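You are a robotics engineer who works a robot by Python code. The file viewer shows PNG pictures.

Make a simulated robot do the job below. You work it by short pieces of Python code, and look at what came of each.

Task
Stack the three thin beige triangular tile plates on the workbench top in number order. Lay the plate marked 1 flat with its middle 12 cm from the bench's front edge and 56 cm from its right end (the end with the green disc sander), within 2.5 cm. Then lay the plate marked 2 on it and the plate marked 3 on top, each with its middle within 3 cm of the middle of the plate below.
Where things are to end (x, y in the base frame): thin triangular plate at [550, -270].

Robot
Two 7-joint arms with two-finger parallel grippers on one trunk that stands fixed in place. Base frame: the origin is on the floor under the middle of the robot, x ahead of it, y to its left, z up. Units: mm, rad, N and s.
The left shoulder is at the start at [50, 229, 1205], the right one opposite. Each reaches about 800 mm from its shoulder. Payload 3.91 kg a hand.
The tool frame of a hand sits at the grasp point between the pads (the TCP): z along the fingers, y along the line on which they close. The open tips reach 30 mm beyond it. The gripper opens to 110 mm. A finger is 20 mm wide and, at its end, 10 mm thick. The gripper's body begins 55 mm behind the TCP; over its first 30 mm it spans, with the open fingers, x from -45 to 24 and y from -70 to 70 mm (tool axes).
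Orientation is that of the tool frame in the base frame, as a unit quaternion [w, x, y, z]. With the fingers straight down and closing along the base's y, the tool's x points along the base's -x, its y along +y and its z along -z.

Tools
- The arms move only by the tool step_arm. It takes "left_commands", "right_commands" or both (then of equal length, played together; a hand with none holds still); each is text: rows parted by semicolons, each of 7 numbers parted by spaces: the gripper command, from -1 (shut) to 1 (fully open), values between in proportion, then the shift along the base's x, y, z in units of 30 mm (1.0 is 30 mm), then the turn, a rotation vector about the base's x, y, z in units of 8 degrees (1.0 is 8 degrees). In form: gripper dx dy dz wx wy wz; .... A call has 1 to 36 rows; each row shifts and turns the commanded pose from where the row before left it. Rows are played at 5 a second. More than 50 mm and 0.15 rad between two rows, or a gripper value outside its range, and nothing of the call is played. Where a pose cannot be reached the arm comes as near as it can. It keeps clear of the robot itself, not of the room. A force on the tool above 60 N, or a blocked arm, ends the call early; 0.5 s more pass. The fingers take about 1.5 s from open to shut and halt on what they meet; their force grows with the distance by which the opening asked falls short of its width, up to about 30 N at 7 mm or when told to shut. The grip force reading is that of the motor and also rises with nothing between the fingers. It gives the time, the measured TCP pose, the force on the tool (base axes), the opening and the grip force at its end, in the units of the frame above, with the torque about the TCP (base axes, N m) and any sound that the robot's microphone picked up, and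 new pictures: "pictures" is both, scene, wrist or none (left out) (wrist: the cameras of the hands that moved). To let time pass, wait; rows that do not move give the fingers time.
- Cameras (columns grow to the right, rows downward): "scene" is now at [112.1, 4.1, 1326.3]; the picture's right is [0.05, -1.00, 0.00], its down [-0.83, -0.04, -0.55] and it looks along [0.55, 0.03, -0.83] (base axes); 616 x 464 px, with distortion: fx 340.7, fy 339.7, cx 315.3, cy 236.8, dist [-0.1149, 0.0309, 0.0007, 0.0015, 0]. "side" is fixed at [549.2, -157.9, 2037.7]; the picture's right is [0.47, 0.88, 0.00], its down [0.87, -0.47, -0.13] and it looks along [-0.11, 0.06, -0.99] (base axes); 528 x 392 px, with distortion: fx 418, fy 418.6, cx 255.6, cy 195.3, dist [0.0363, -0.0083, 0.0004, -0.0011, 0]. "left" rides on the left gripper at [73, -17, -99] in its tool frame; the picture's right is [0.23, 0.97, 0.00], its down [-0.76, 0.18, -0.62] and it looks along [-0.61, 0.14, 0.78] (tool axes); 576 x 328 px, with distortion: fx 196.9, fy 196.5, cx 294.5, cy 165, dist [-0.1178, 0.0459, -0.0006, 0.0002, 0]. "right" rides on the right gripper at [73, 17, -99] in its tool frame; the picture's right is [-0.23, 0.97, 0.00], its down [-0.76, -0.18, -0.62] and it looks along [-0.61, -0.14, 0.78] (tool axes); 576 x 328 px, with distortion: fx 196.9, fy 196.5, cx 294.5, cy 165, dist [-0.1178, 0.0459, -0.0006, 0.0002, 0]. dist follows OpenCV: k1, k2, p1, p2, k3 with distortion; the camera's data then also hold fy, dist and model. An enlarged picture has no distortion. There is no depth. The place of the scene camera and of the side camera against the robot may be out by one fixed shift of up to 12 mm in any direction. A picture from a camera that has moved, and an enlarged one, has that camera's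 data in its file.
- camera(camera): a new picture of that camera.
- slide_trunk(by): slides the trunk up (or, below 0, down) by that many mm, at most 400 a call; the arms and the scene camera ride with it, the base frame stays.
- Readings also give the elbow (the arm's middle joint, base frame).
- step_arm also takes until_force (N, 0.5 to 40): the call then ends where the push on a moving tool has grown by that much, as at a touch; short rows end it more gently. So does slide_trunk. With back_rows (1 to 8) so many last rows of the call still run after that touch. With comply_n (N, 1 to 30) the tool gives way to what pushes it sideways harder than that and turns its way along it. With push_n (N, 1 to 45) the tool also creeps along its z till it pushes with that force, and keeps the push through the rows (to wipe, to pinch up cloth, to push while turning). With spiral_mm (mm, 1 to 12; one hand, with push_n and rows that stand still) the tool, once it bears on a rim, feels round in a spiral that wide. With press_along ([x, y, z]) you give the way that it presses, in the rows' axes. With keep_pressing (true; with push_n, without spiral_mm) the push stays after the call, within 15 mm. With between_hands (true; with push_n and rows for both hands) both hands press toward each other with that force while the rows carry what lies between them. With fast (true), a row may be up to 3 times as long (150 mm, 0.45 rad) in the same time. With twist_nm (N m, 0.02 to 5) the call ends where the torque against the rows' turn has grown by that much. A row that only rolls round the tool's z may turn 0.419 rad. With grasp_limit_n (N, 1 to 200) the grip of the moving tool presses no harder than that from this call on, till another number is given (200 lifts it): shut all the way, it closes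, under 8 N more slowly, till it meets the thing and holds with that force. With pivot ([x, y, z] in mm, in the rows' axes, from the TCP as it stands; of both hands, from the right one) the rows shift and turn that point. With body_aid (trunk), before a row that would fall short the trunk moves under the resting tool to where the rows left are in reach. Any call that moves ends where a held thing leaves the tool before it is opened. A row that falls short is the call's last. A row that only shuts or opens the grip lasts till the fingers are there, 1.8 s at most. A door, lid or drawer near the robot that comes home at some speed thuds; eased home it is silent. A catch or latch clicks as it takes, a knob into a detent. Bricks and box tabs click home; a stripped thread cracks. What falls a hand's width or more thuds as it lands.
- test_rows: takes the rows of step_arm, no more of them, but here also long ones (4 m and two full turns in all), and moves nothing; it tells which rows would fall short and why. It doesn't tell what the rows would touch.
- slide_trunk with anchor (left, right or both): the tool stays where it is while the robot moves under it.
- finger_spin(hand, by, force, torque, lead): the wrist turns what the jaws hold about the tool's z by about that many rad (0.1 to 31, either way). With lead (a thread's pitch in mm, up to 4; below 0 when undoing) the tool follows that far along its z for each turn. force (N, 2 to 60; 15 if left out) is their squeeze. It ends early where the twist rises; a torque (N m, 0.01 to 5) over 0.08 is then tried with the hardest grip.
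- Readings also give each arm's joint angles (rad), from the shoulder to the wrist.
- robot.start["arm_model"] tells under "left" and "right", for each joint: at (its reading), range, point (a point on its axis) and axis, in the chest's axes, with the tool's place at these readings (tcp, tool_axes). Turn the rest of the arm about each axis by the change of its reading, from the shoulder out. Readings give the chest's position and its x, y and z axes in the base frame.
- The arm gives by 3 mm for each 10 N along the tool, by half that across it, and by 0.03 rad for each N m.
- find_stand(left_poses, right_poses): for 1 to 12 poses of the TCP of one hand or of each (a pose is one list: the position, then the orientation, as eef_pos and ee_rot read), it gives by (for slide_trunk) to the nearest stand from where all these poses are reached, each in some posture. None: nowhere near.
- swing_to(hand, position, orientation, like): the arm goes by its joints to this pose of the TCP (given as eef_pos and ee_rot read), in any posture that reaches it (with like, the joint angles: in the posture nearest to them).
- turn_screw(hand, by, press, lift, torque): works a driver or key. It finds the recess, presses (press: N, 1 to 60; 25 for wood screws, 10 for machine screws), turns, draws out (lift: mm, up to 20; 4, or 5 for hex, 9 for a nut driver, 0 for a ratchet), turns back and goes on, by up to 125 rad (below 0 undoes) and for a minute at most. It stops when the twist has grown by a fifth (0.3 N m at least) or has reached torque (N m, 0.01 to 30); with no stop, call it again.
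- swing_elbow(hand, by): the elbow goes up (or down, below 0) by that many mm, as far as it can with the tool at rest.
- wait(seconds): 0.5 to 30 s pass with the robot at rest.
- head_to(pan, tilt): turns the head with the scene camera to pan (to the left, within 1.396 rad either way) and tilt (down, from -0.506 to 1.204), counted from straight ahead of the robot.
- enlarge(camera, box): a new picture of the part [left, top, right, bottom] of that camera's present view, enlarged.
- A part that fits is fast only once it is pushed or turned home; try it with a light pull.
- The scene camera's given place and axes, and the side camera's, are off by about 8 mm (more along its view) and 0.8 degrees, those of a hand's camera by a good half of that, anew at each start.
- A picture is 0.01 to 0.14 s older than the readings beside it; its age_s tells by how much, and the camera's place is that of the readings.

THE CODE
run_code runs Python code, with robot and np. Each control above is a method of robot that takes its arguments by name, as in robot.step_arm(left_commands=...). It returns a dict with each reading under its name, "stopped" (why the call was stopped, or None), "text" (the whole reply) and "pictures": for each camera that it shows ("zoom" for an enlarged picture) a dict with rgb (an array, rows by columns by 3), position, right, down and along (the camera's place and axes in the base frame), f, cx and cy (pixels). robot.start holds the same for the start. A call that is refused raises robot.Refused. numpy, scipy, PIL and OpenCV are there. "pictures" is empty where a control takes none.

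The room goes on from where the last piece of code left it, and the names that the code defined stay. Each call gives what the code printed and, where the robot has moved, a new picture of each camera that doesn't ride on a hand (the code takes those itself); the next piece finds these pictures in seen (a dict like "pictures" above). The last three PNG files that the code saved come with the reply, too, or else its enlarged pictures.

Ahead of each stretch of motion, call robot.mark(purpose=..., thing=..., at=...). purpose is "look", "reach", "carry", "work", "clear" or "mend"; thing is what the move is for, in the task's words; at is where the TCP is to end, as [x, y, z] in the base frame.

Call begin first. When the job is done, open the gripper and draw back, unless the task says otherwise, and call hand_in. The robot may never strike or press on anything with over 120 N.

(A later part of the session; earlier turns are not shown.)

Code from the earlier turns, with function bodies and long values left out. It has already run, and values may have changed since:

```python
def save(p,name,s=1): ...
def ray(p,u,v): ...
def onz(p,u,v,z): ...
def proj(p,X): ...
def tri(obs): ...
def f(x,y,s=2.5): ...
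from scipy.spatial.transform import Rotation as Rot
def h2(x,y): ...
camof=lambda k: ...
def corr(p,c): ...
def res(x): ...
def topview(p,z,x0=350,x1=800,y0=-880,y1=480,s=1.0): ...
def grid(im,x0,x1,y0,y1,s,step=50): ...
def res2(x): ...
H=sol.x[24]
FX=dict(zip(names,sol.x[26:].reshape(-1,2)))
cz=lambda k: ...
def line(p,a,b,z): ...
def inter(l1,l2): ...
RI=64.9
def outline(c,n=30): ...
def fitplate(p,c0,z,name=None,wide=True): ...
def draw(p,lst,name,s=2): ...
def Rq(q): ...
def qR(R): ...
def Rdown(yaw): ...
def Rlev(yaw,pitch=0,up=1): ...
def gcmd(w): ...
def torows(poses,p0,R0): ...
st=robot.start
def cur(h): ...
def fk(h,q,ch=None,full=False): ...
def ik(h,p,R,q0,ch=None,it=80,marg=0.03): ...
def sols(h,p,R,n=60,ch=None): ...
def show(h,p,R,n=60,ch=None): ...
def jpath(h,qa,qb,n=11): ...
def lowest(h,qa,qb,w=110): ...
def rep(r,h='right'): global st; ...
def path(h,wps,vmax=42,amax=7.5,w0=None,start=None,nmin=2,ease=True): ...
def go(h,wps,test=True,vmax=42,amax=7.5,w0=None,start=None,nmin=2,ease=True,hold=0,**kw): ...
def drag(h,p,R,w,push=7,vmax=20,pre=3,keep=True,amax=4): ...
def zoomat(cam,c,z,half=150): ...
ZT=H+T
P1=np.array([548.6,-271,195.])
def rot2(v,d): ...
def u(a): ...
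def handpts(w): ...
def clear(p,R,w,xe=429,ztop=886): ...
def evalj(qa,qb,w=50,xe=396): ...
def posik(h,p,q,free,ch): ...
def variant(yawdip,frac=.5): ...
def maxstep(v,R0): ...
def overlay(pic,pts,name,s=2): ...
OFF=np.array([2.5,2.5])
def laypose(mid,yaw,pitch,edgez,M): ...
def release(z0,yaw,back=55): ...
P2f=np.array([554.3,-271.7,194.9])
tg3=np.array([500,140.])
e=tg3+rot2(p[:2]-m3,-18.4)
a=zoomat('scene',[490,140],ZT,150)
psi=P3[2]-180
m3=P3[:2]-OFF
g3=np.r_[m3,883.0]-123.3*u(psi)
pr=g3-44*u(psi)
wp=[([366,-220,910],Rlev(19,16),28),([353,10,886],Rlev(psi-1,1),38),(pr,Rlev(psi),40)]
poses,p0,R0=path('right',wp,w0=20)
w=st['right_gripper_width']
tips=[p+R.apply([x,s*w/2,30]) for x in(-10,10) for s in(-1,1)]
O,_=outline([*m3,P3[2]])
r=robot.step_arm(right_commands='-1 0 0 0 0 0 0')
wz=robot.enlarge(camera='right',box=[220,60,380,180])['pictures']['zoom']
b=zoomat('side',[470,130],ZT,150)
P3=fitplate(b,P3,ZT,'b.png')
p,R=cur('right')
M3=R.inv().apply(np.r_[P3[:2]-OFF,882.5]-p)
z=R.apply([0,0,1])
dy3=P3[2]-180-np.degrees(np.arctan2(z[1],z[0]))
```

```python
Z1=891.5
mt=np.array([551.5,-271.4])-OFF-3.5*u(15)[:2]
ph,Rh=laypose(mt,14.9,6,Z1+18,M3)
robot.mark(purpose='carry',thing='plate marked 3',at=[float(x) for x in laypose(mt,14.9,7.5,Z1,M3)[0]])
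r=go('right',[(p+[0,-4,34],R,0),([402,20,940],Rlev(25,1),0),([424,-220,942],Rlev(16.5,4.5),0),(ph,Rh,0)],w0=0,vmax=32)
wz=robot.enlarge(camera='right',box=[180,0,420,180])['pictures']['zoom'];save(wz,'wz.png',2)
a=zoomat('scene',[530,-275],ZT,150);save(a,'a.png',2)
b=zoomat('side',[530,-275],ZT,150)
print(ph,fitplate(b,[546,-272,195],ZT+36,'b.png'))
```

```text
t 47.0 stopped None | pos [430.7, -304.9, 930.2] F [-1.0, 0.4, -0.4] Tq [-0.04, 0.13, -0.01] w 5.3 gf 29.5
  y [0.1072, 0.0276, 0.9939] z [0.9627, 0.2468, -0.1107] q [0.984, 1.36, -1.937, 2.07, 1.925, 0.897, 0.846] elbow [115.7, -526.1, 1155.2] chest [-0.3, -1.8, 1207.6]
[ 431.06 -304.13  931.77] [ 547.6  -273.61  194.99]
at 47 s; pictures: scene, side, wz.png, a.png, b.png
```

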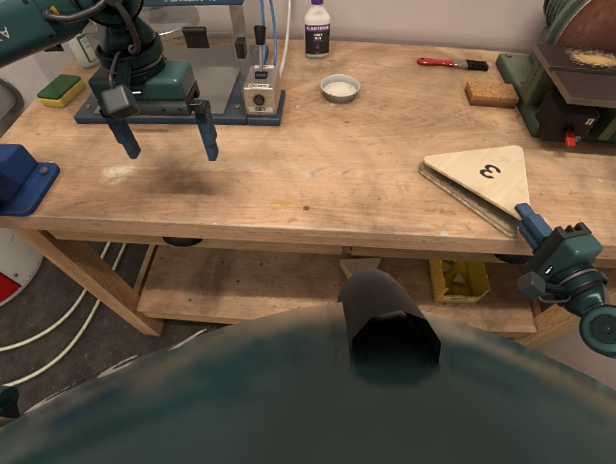

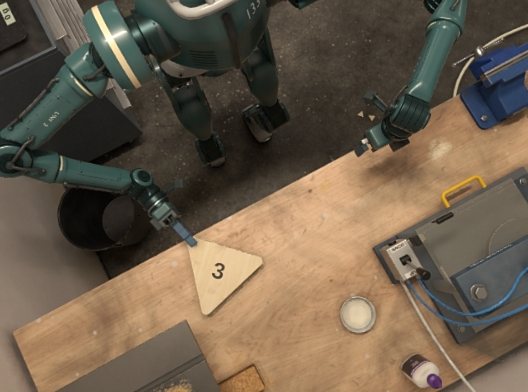

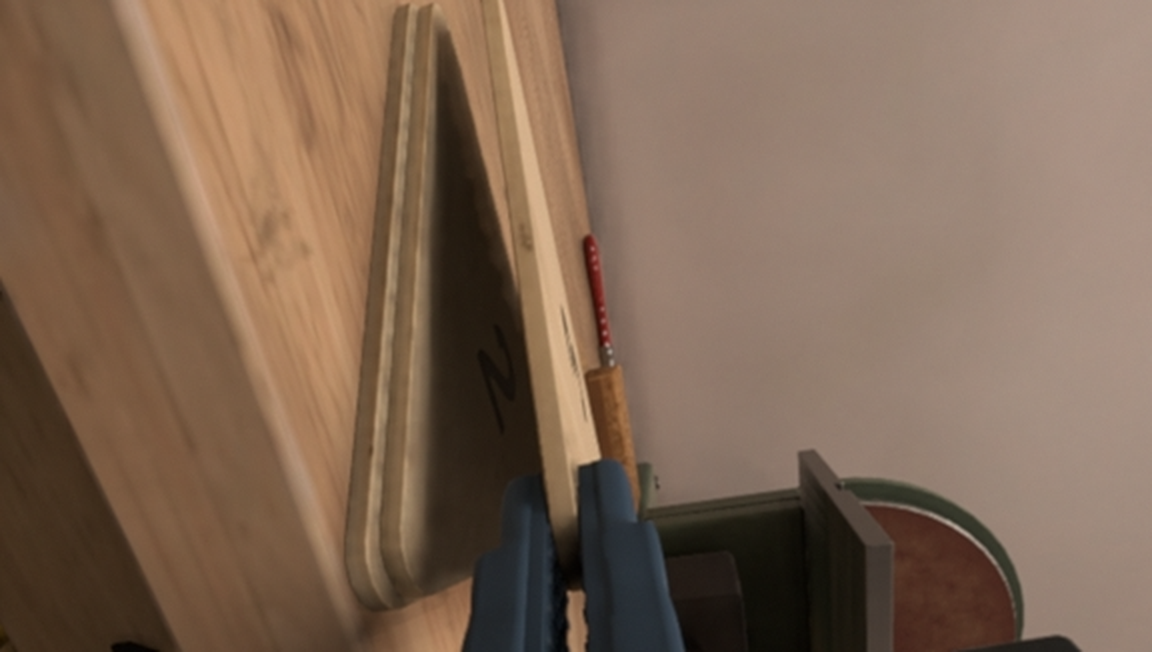

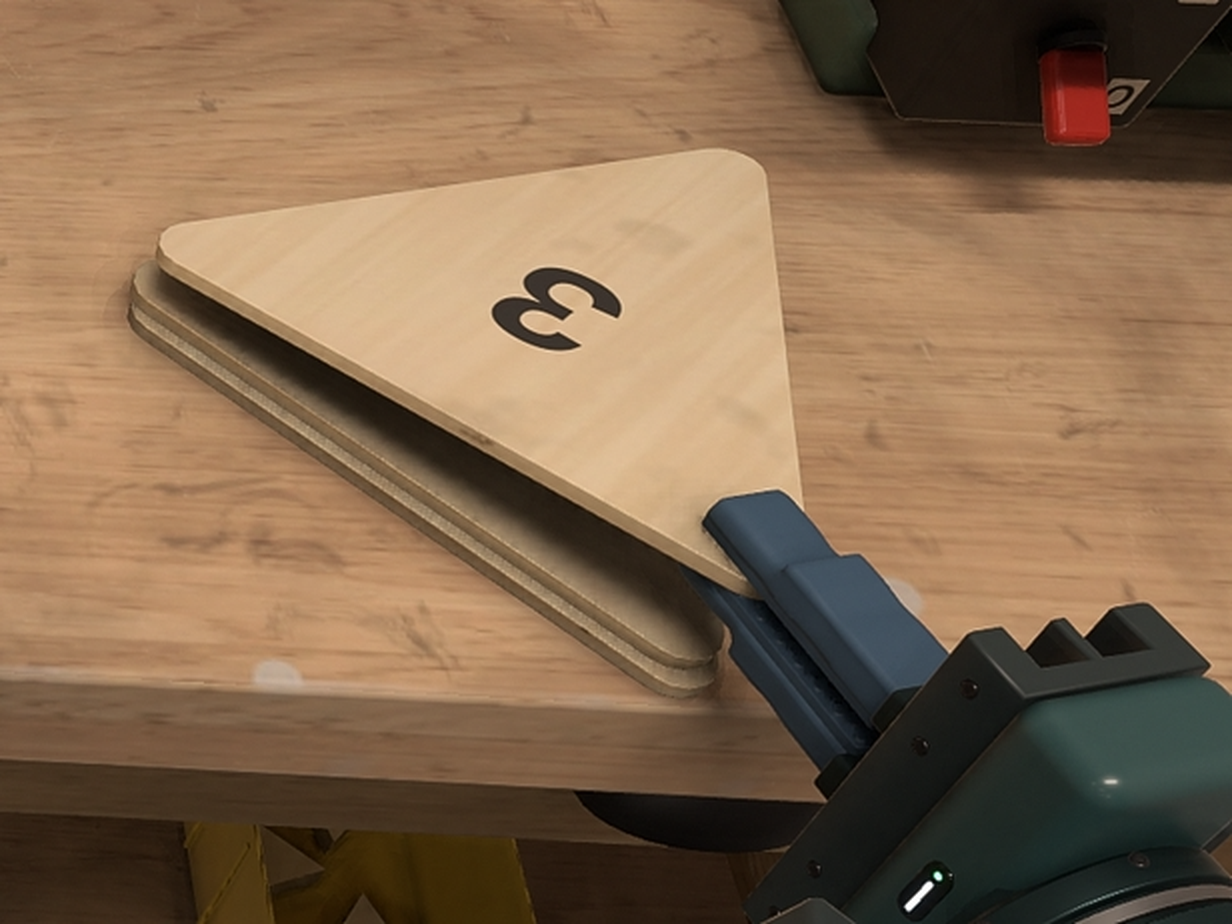

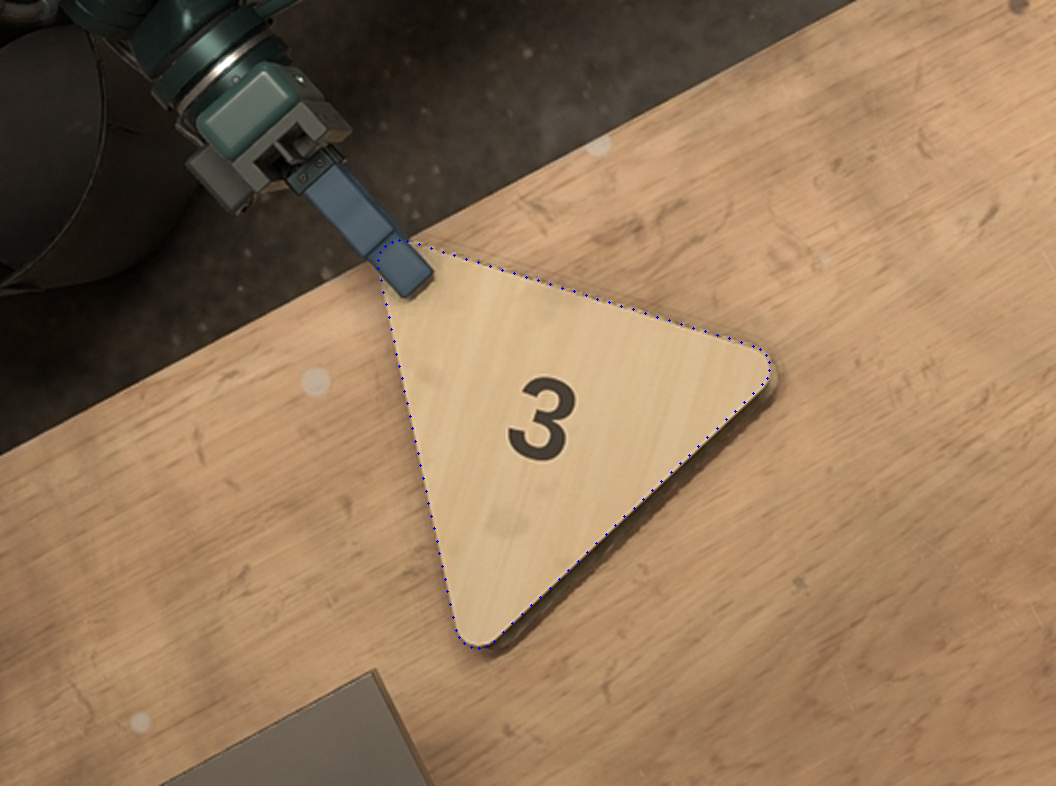

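```python
pl,Rl=laypose(mt+[0,0.7],14.8,7.5,Z1+0.7,M3)
r=go('right',[(pl,Rl,0)],w0=0,vmax=7)
p,R=cur('right');fc=[(p+R.apply([M3[0]+s*92.5,-3,M3[2]+RI])).round(1) for s in(1,-1)];pt=p+R.apply([0,-2.6,30]);print(fc,pt)
assert abs(np.mean([c[2] for c in fc])-Z1)<3 and pt[2]>Z1+18.5
THING='plate marked 3'
r=release(Z1,15,back=60)
wz=robot.enlarge(camera='right',box=[180,0,420,180])['pictures']['zoom'];save(wz,'wz.png',2)
a=zoomat('scene',[530,-275],ZT,150);b=zoomat('side',[530,-275],ZT,150)
print(fitplate(a,P1,ZT+12,'a.png'),fitplate(b,P1,ZT+12,'b.png'))
```

```text
t 48.1 stopped None | pos [429.9, -302.4, 921.0] F [-0.6, -0.2, -1.1] Tq [0.01, 0.07, 0.0] w 5.3 gf 29.5
  y [0.1237, 0.0313, 0.9918] z [0.9584, 0.2553, -0.1276] q [0.974, 1.34, -1.937, 2.047, 1.923, 0.887, 0.855] elbow [118.9, -525.9, 1151.5] chest [-0.3, -1.8, 1207.6]
[array([ 582.8, -167.1,  894.6]), array([ 630.4, -345.9,  894.3])] [ 458.33 -294.82  914.59]
every row is in reach [ 457.66 -294.99  909.24] [ 457.66 -294.99  904.5 ]
t 50.8 stopped None | pos [378.1, -316.9, 925.9] F [0.4, -0.5, -0.1] Tq [0.04, -0.01, 0.02] w 19.3 gf 0.2
  y [0.4066, 0.1129, 0.9066] z [0.8757, 0.2349, -0.4219] q [1.038, 1.581, -1.932, 2.281, 2.316, 0.604, 0.497] elbow [61.8, -539.6, 1194.0] chest [-0.3, -1.8, 1207.6]
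 [2.443, -3.491]
trunk travel left (down, up): [-425.0, 78.0]
chest position: [-0.3, -1.8, 1207.6]
chest axes: [[1.0, 0.0, -0.0001], [0.0, 1.0, 0.0], [0.0001, 0.0, 1.0]]
head pan, tilt: [0.049, 0.986]
[ 548.81 -272.34  195.01] [ 553.8  -274.58  194.92]
at 51 s; pictures: scene, side, wz.png, a.png, b.png
```

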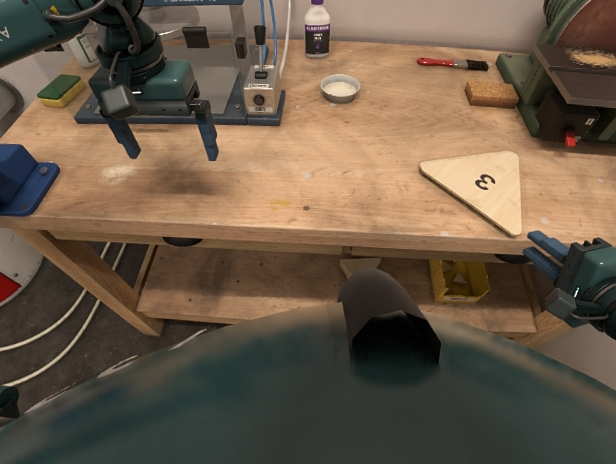

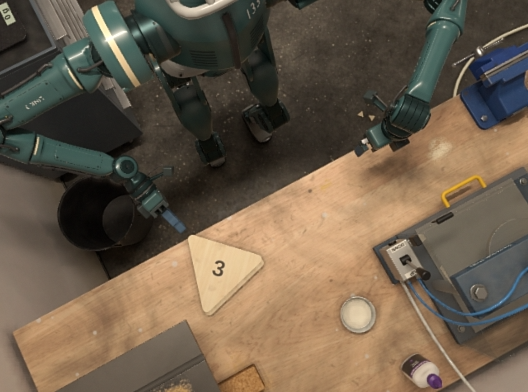

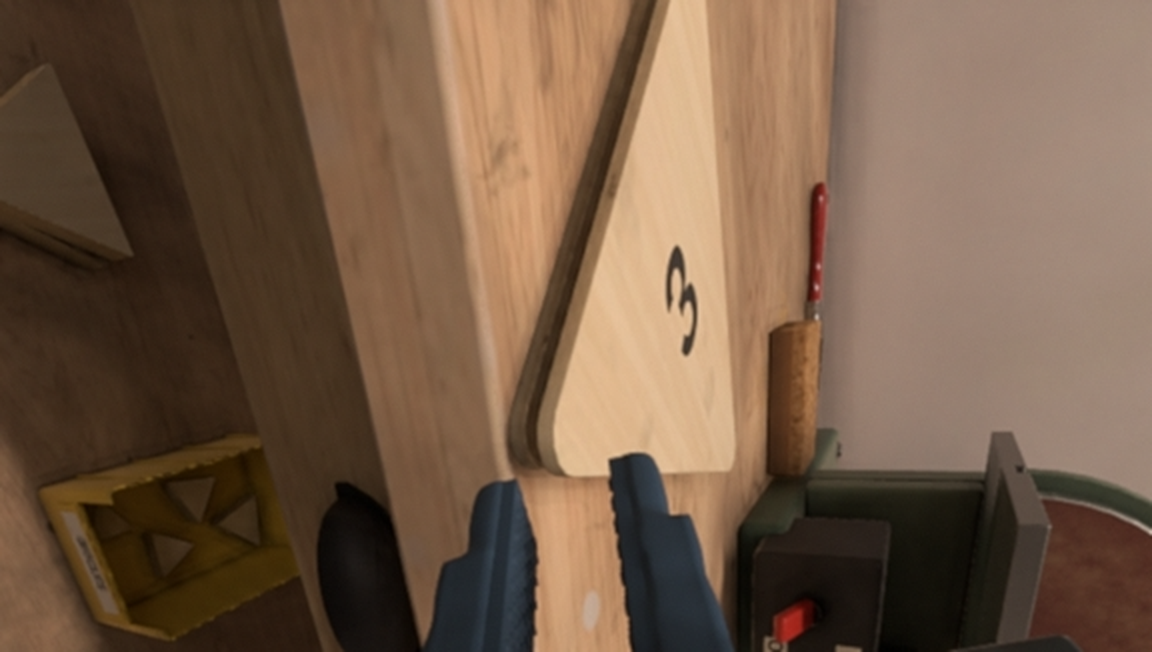

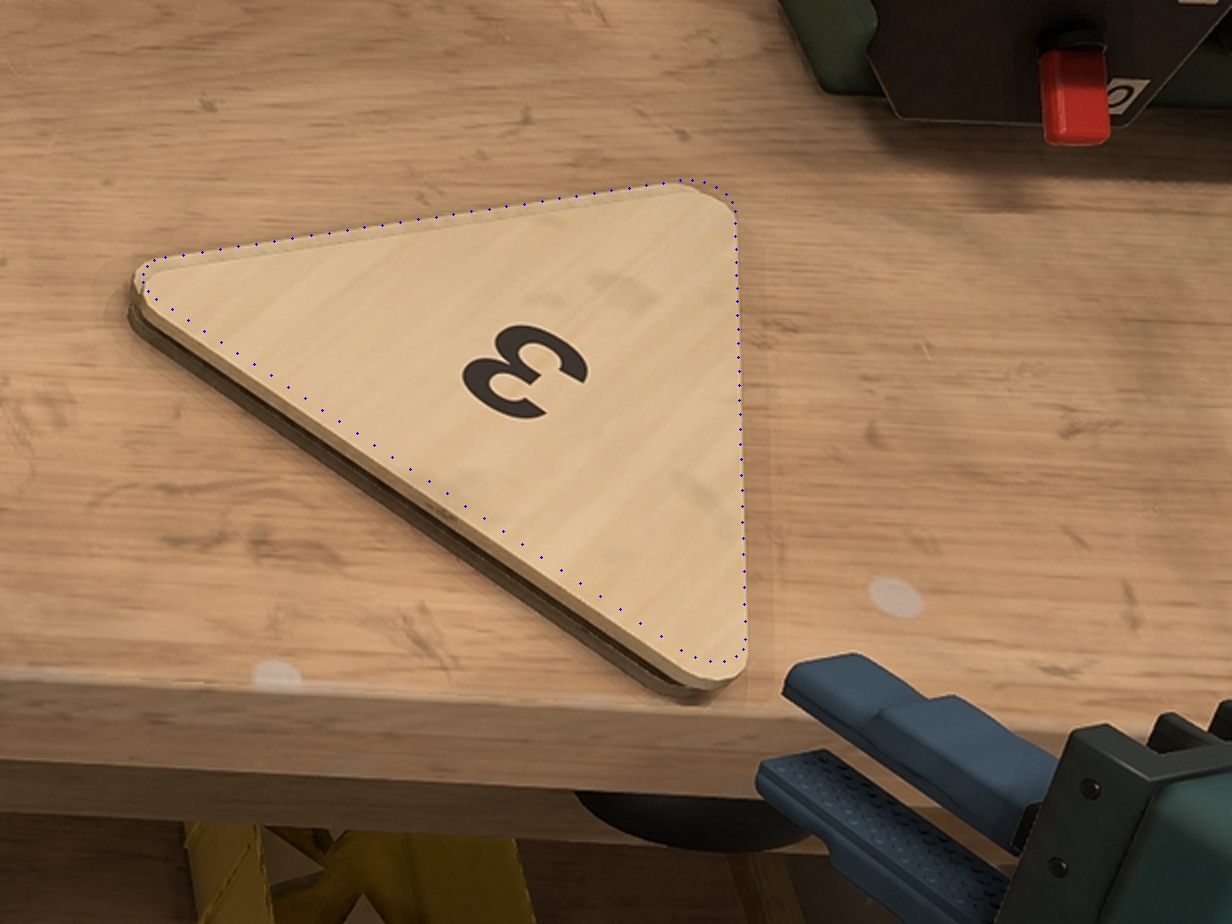

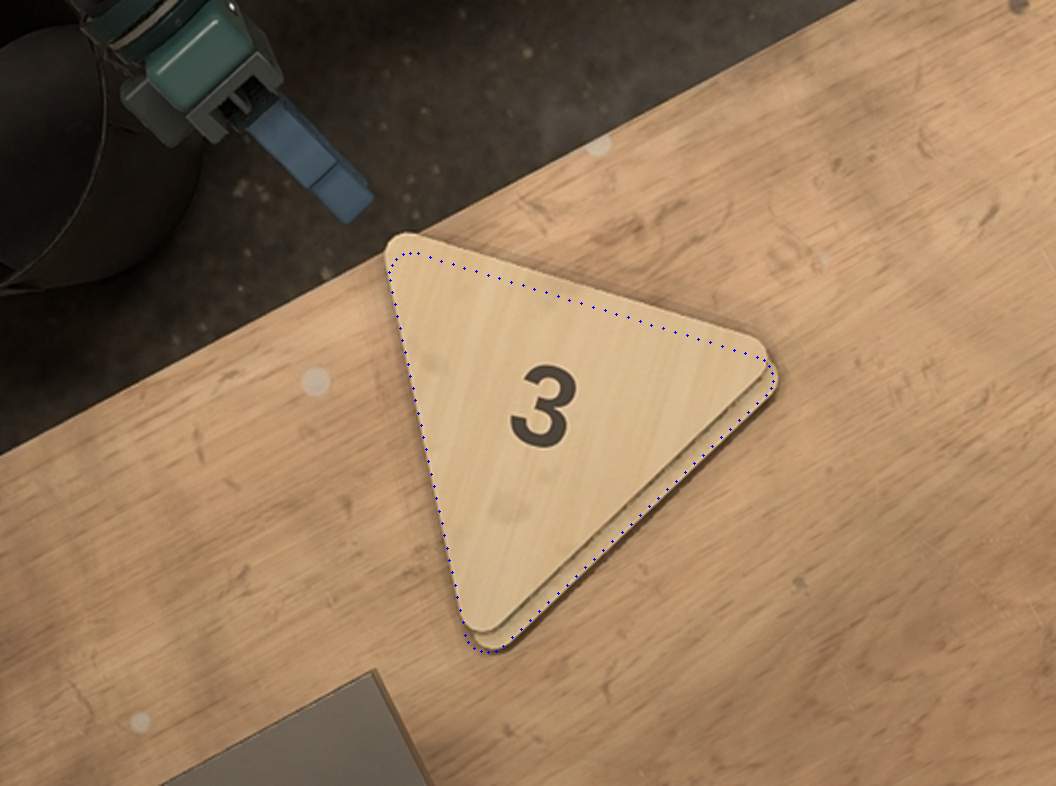

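```python
def mid(p,E,z):
    ls=[line(p,h2(*e[0]),h2(*e[1]),z) for e in E];V=np.array([inter(ls[i],ls[(i+1)%3]) for i in range(3)]);return V.mean(0),np.linalg.norm(V-V.mean(0),axis=1)
c3,rr=mid(b,[((415,234),(752,334)),((386,262),(461,615)),((497,626),(764,369))],ZT+12)
print('plate 3',c3,rr,'to plate 2',np.linalg.norm(c3-P2f[:2]))
draw(b,[([*c3,195],ZT+12)],'b0.png')
assert np.linalg.norm(c3-P2f[:2])<20
p,R=cur('right')
e=p-35*u(15)+[0,-20,85]
robot.mark(purpose='clear',thing='plate marked 3',at=[float(x) for x in e])
r=go('right',[(e,R,110)],w0=20,vmax=20,hold=1)
a=zoomat('scene',[530,-275],ZT,150);draw(a,[(P1,ZT)],'a.png')
b=zoomat('side',[530,-275],ZT,150);draw(b,[(P2f,ZT+6)],'b.png')
print('plate 1 from front edge, right end:',P1[0]-FX['corner'][0],P1[1]-FX['corner'][1],'2 to 1',np.linalg.norm(P2f[:2]-P1[:2]))
```

```text
plate 3 [ 543.2  -271.73] [129.27 130.28 129.95] to plate 2 11.099177481954179
t 52.6 stopped None | pos [343.7, -347.2, 1010.0] F [0.0, -0.4, -0.1] Tq [-0.02, -0.03, 0.05] w 109.6 gf 0.1
  y [0.4032, 0.1111, 0.9084] z [0.8789, 0.2294, -0.4182] q [1.077, 1.974, -1.744, 2.489, 2.527, 0.326, 0.358] elbow [-41.5, -523.0, 1247.8] chest [-0.1, 0.3, 1201.3]
plate 1 from front edge, right end: 117.44872891412638 557.4999843365772 2 to 1 5.742821606144422
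at 53 s; pictures: scene, side, b0.png, a.png, b.png
```

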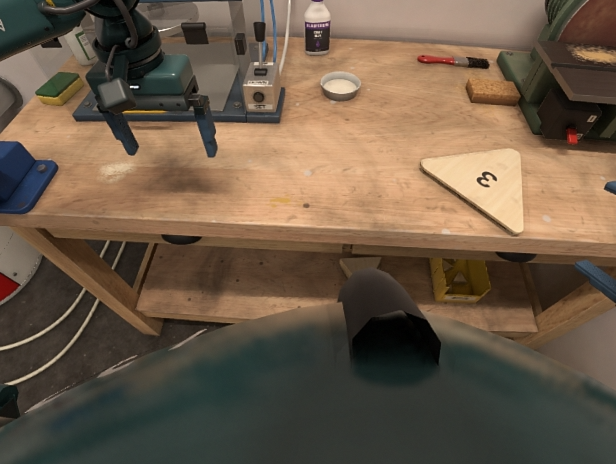

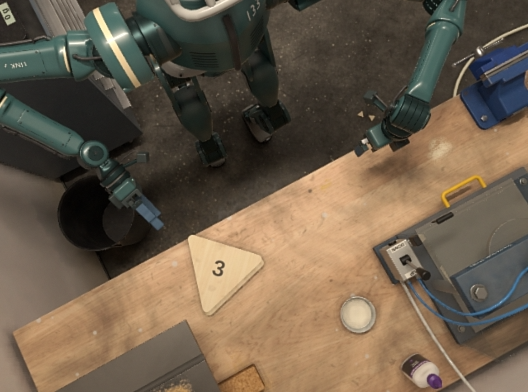

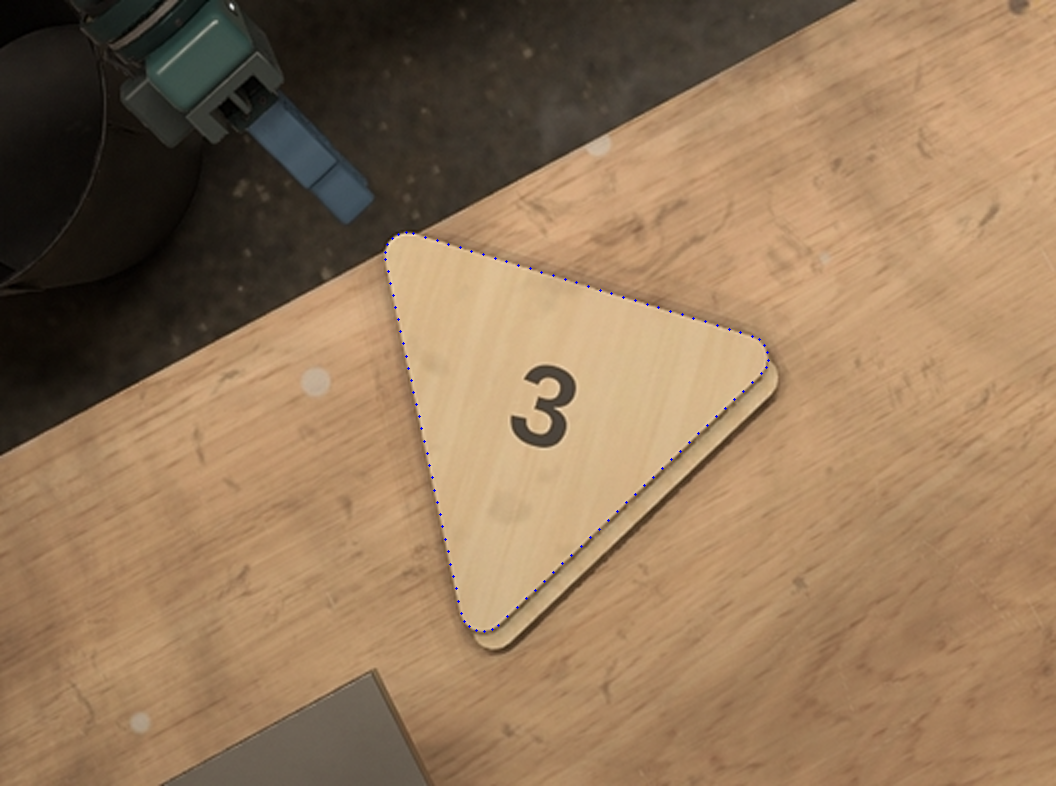

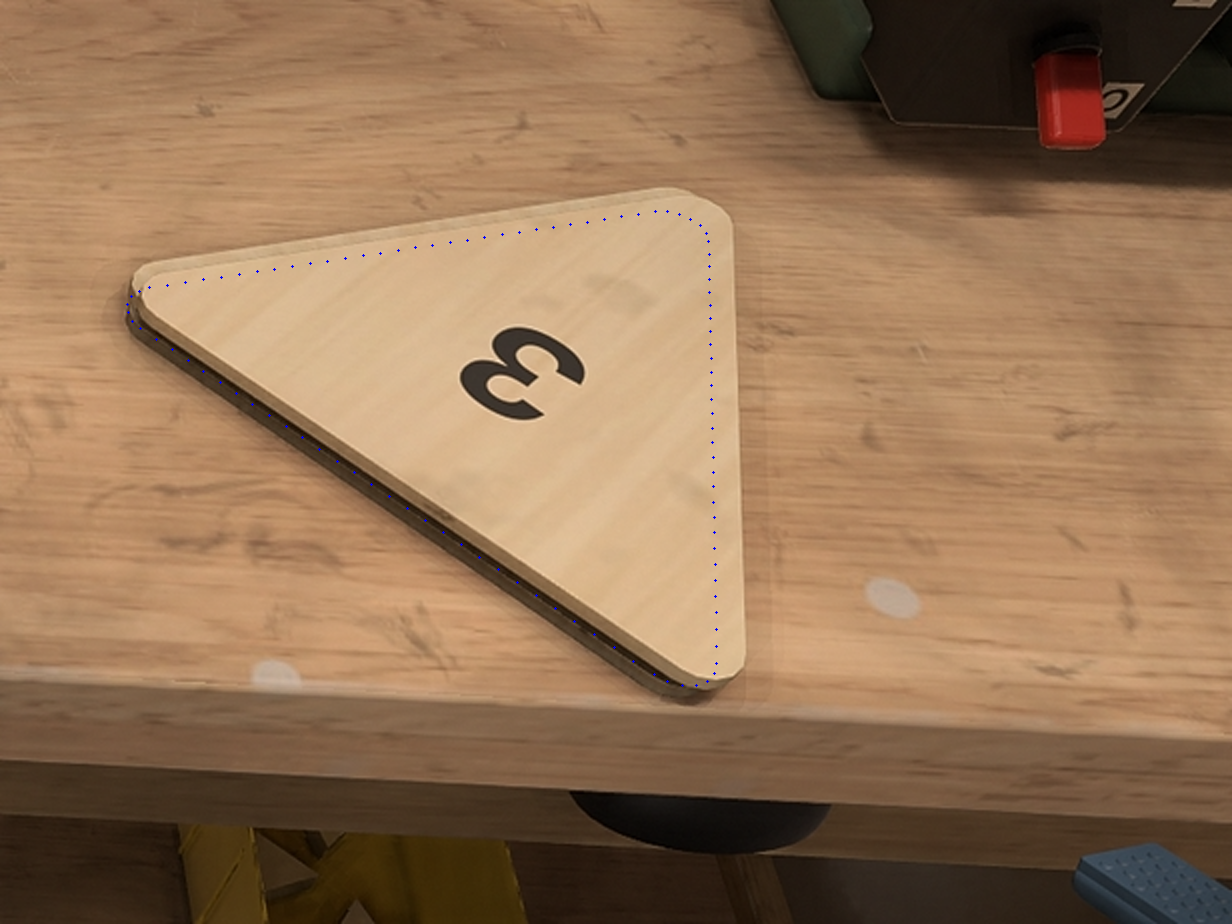

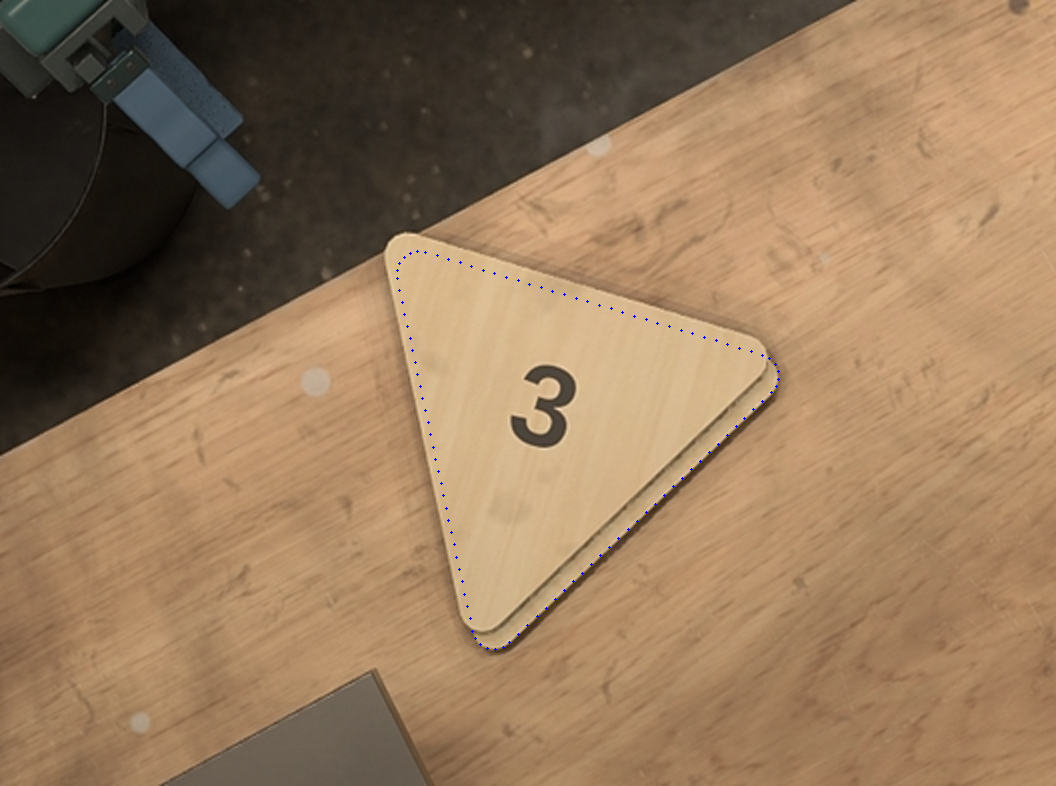

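Request:
hand_in()

```text
Handed in.
```

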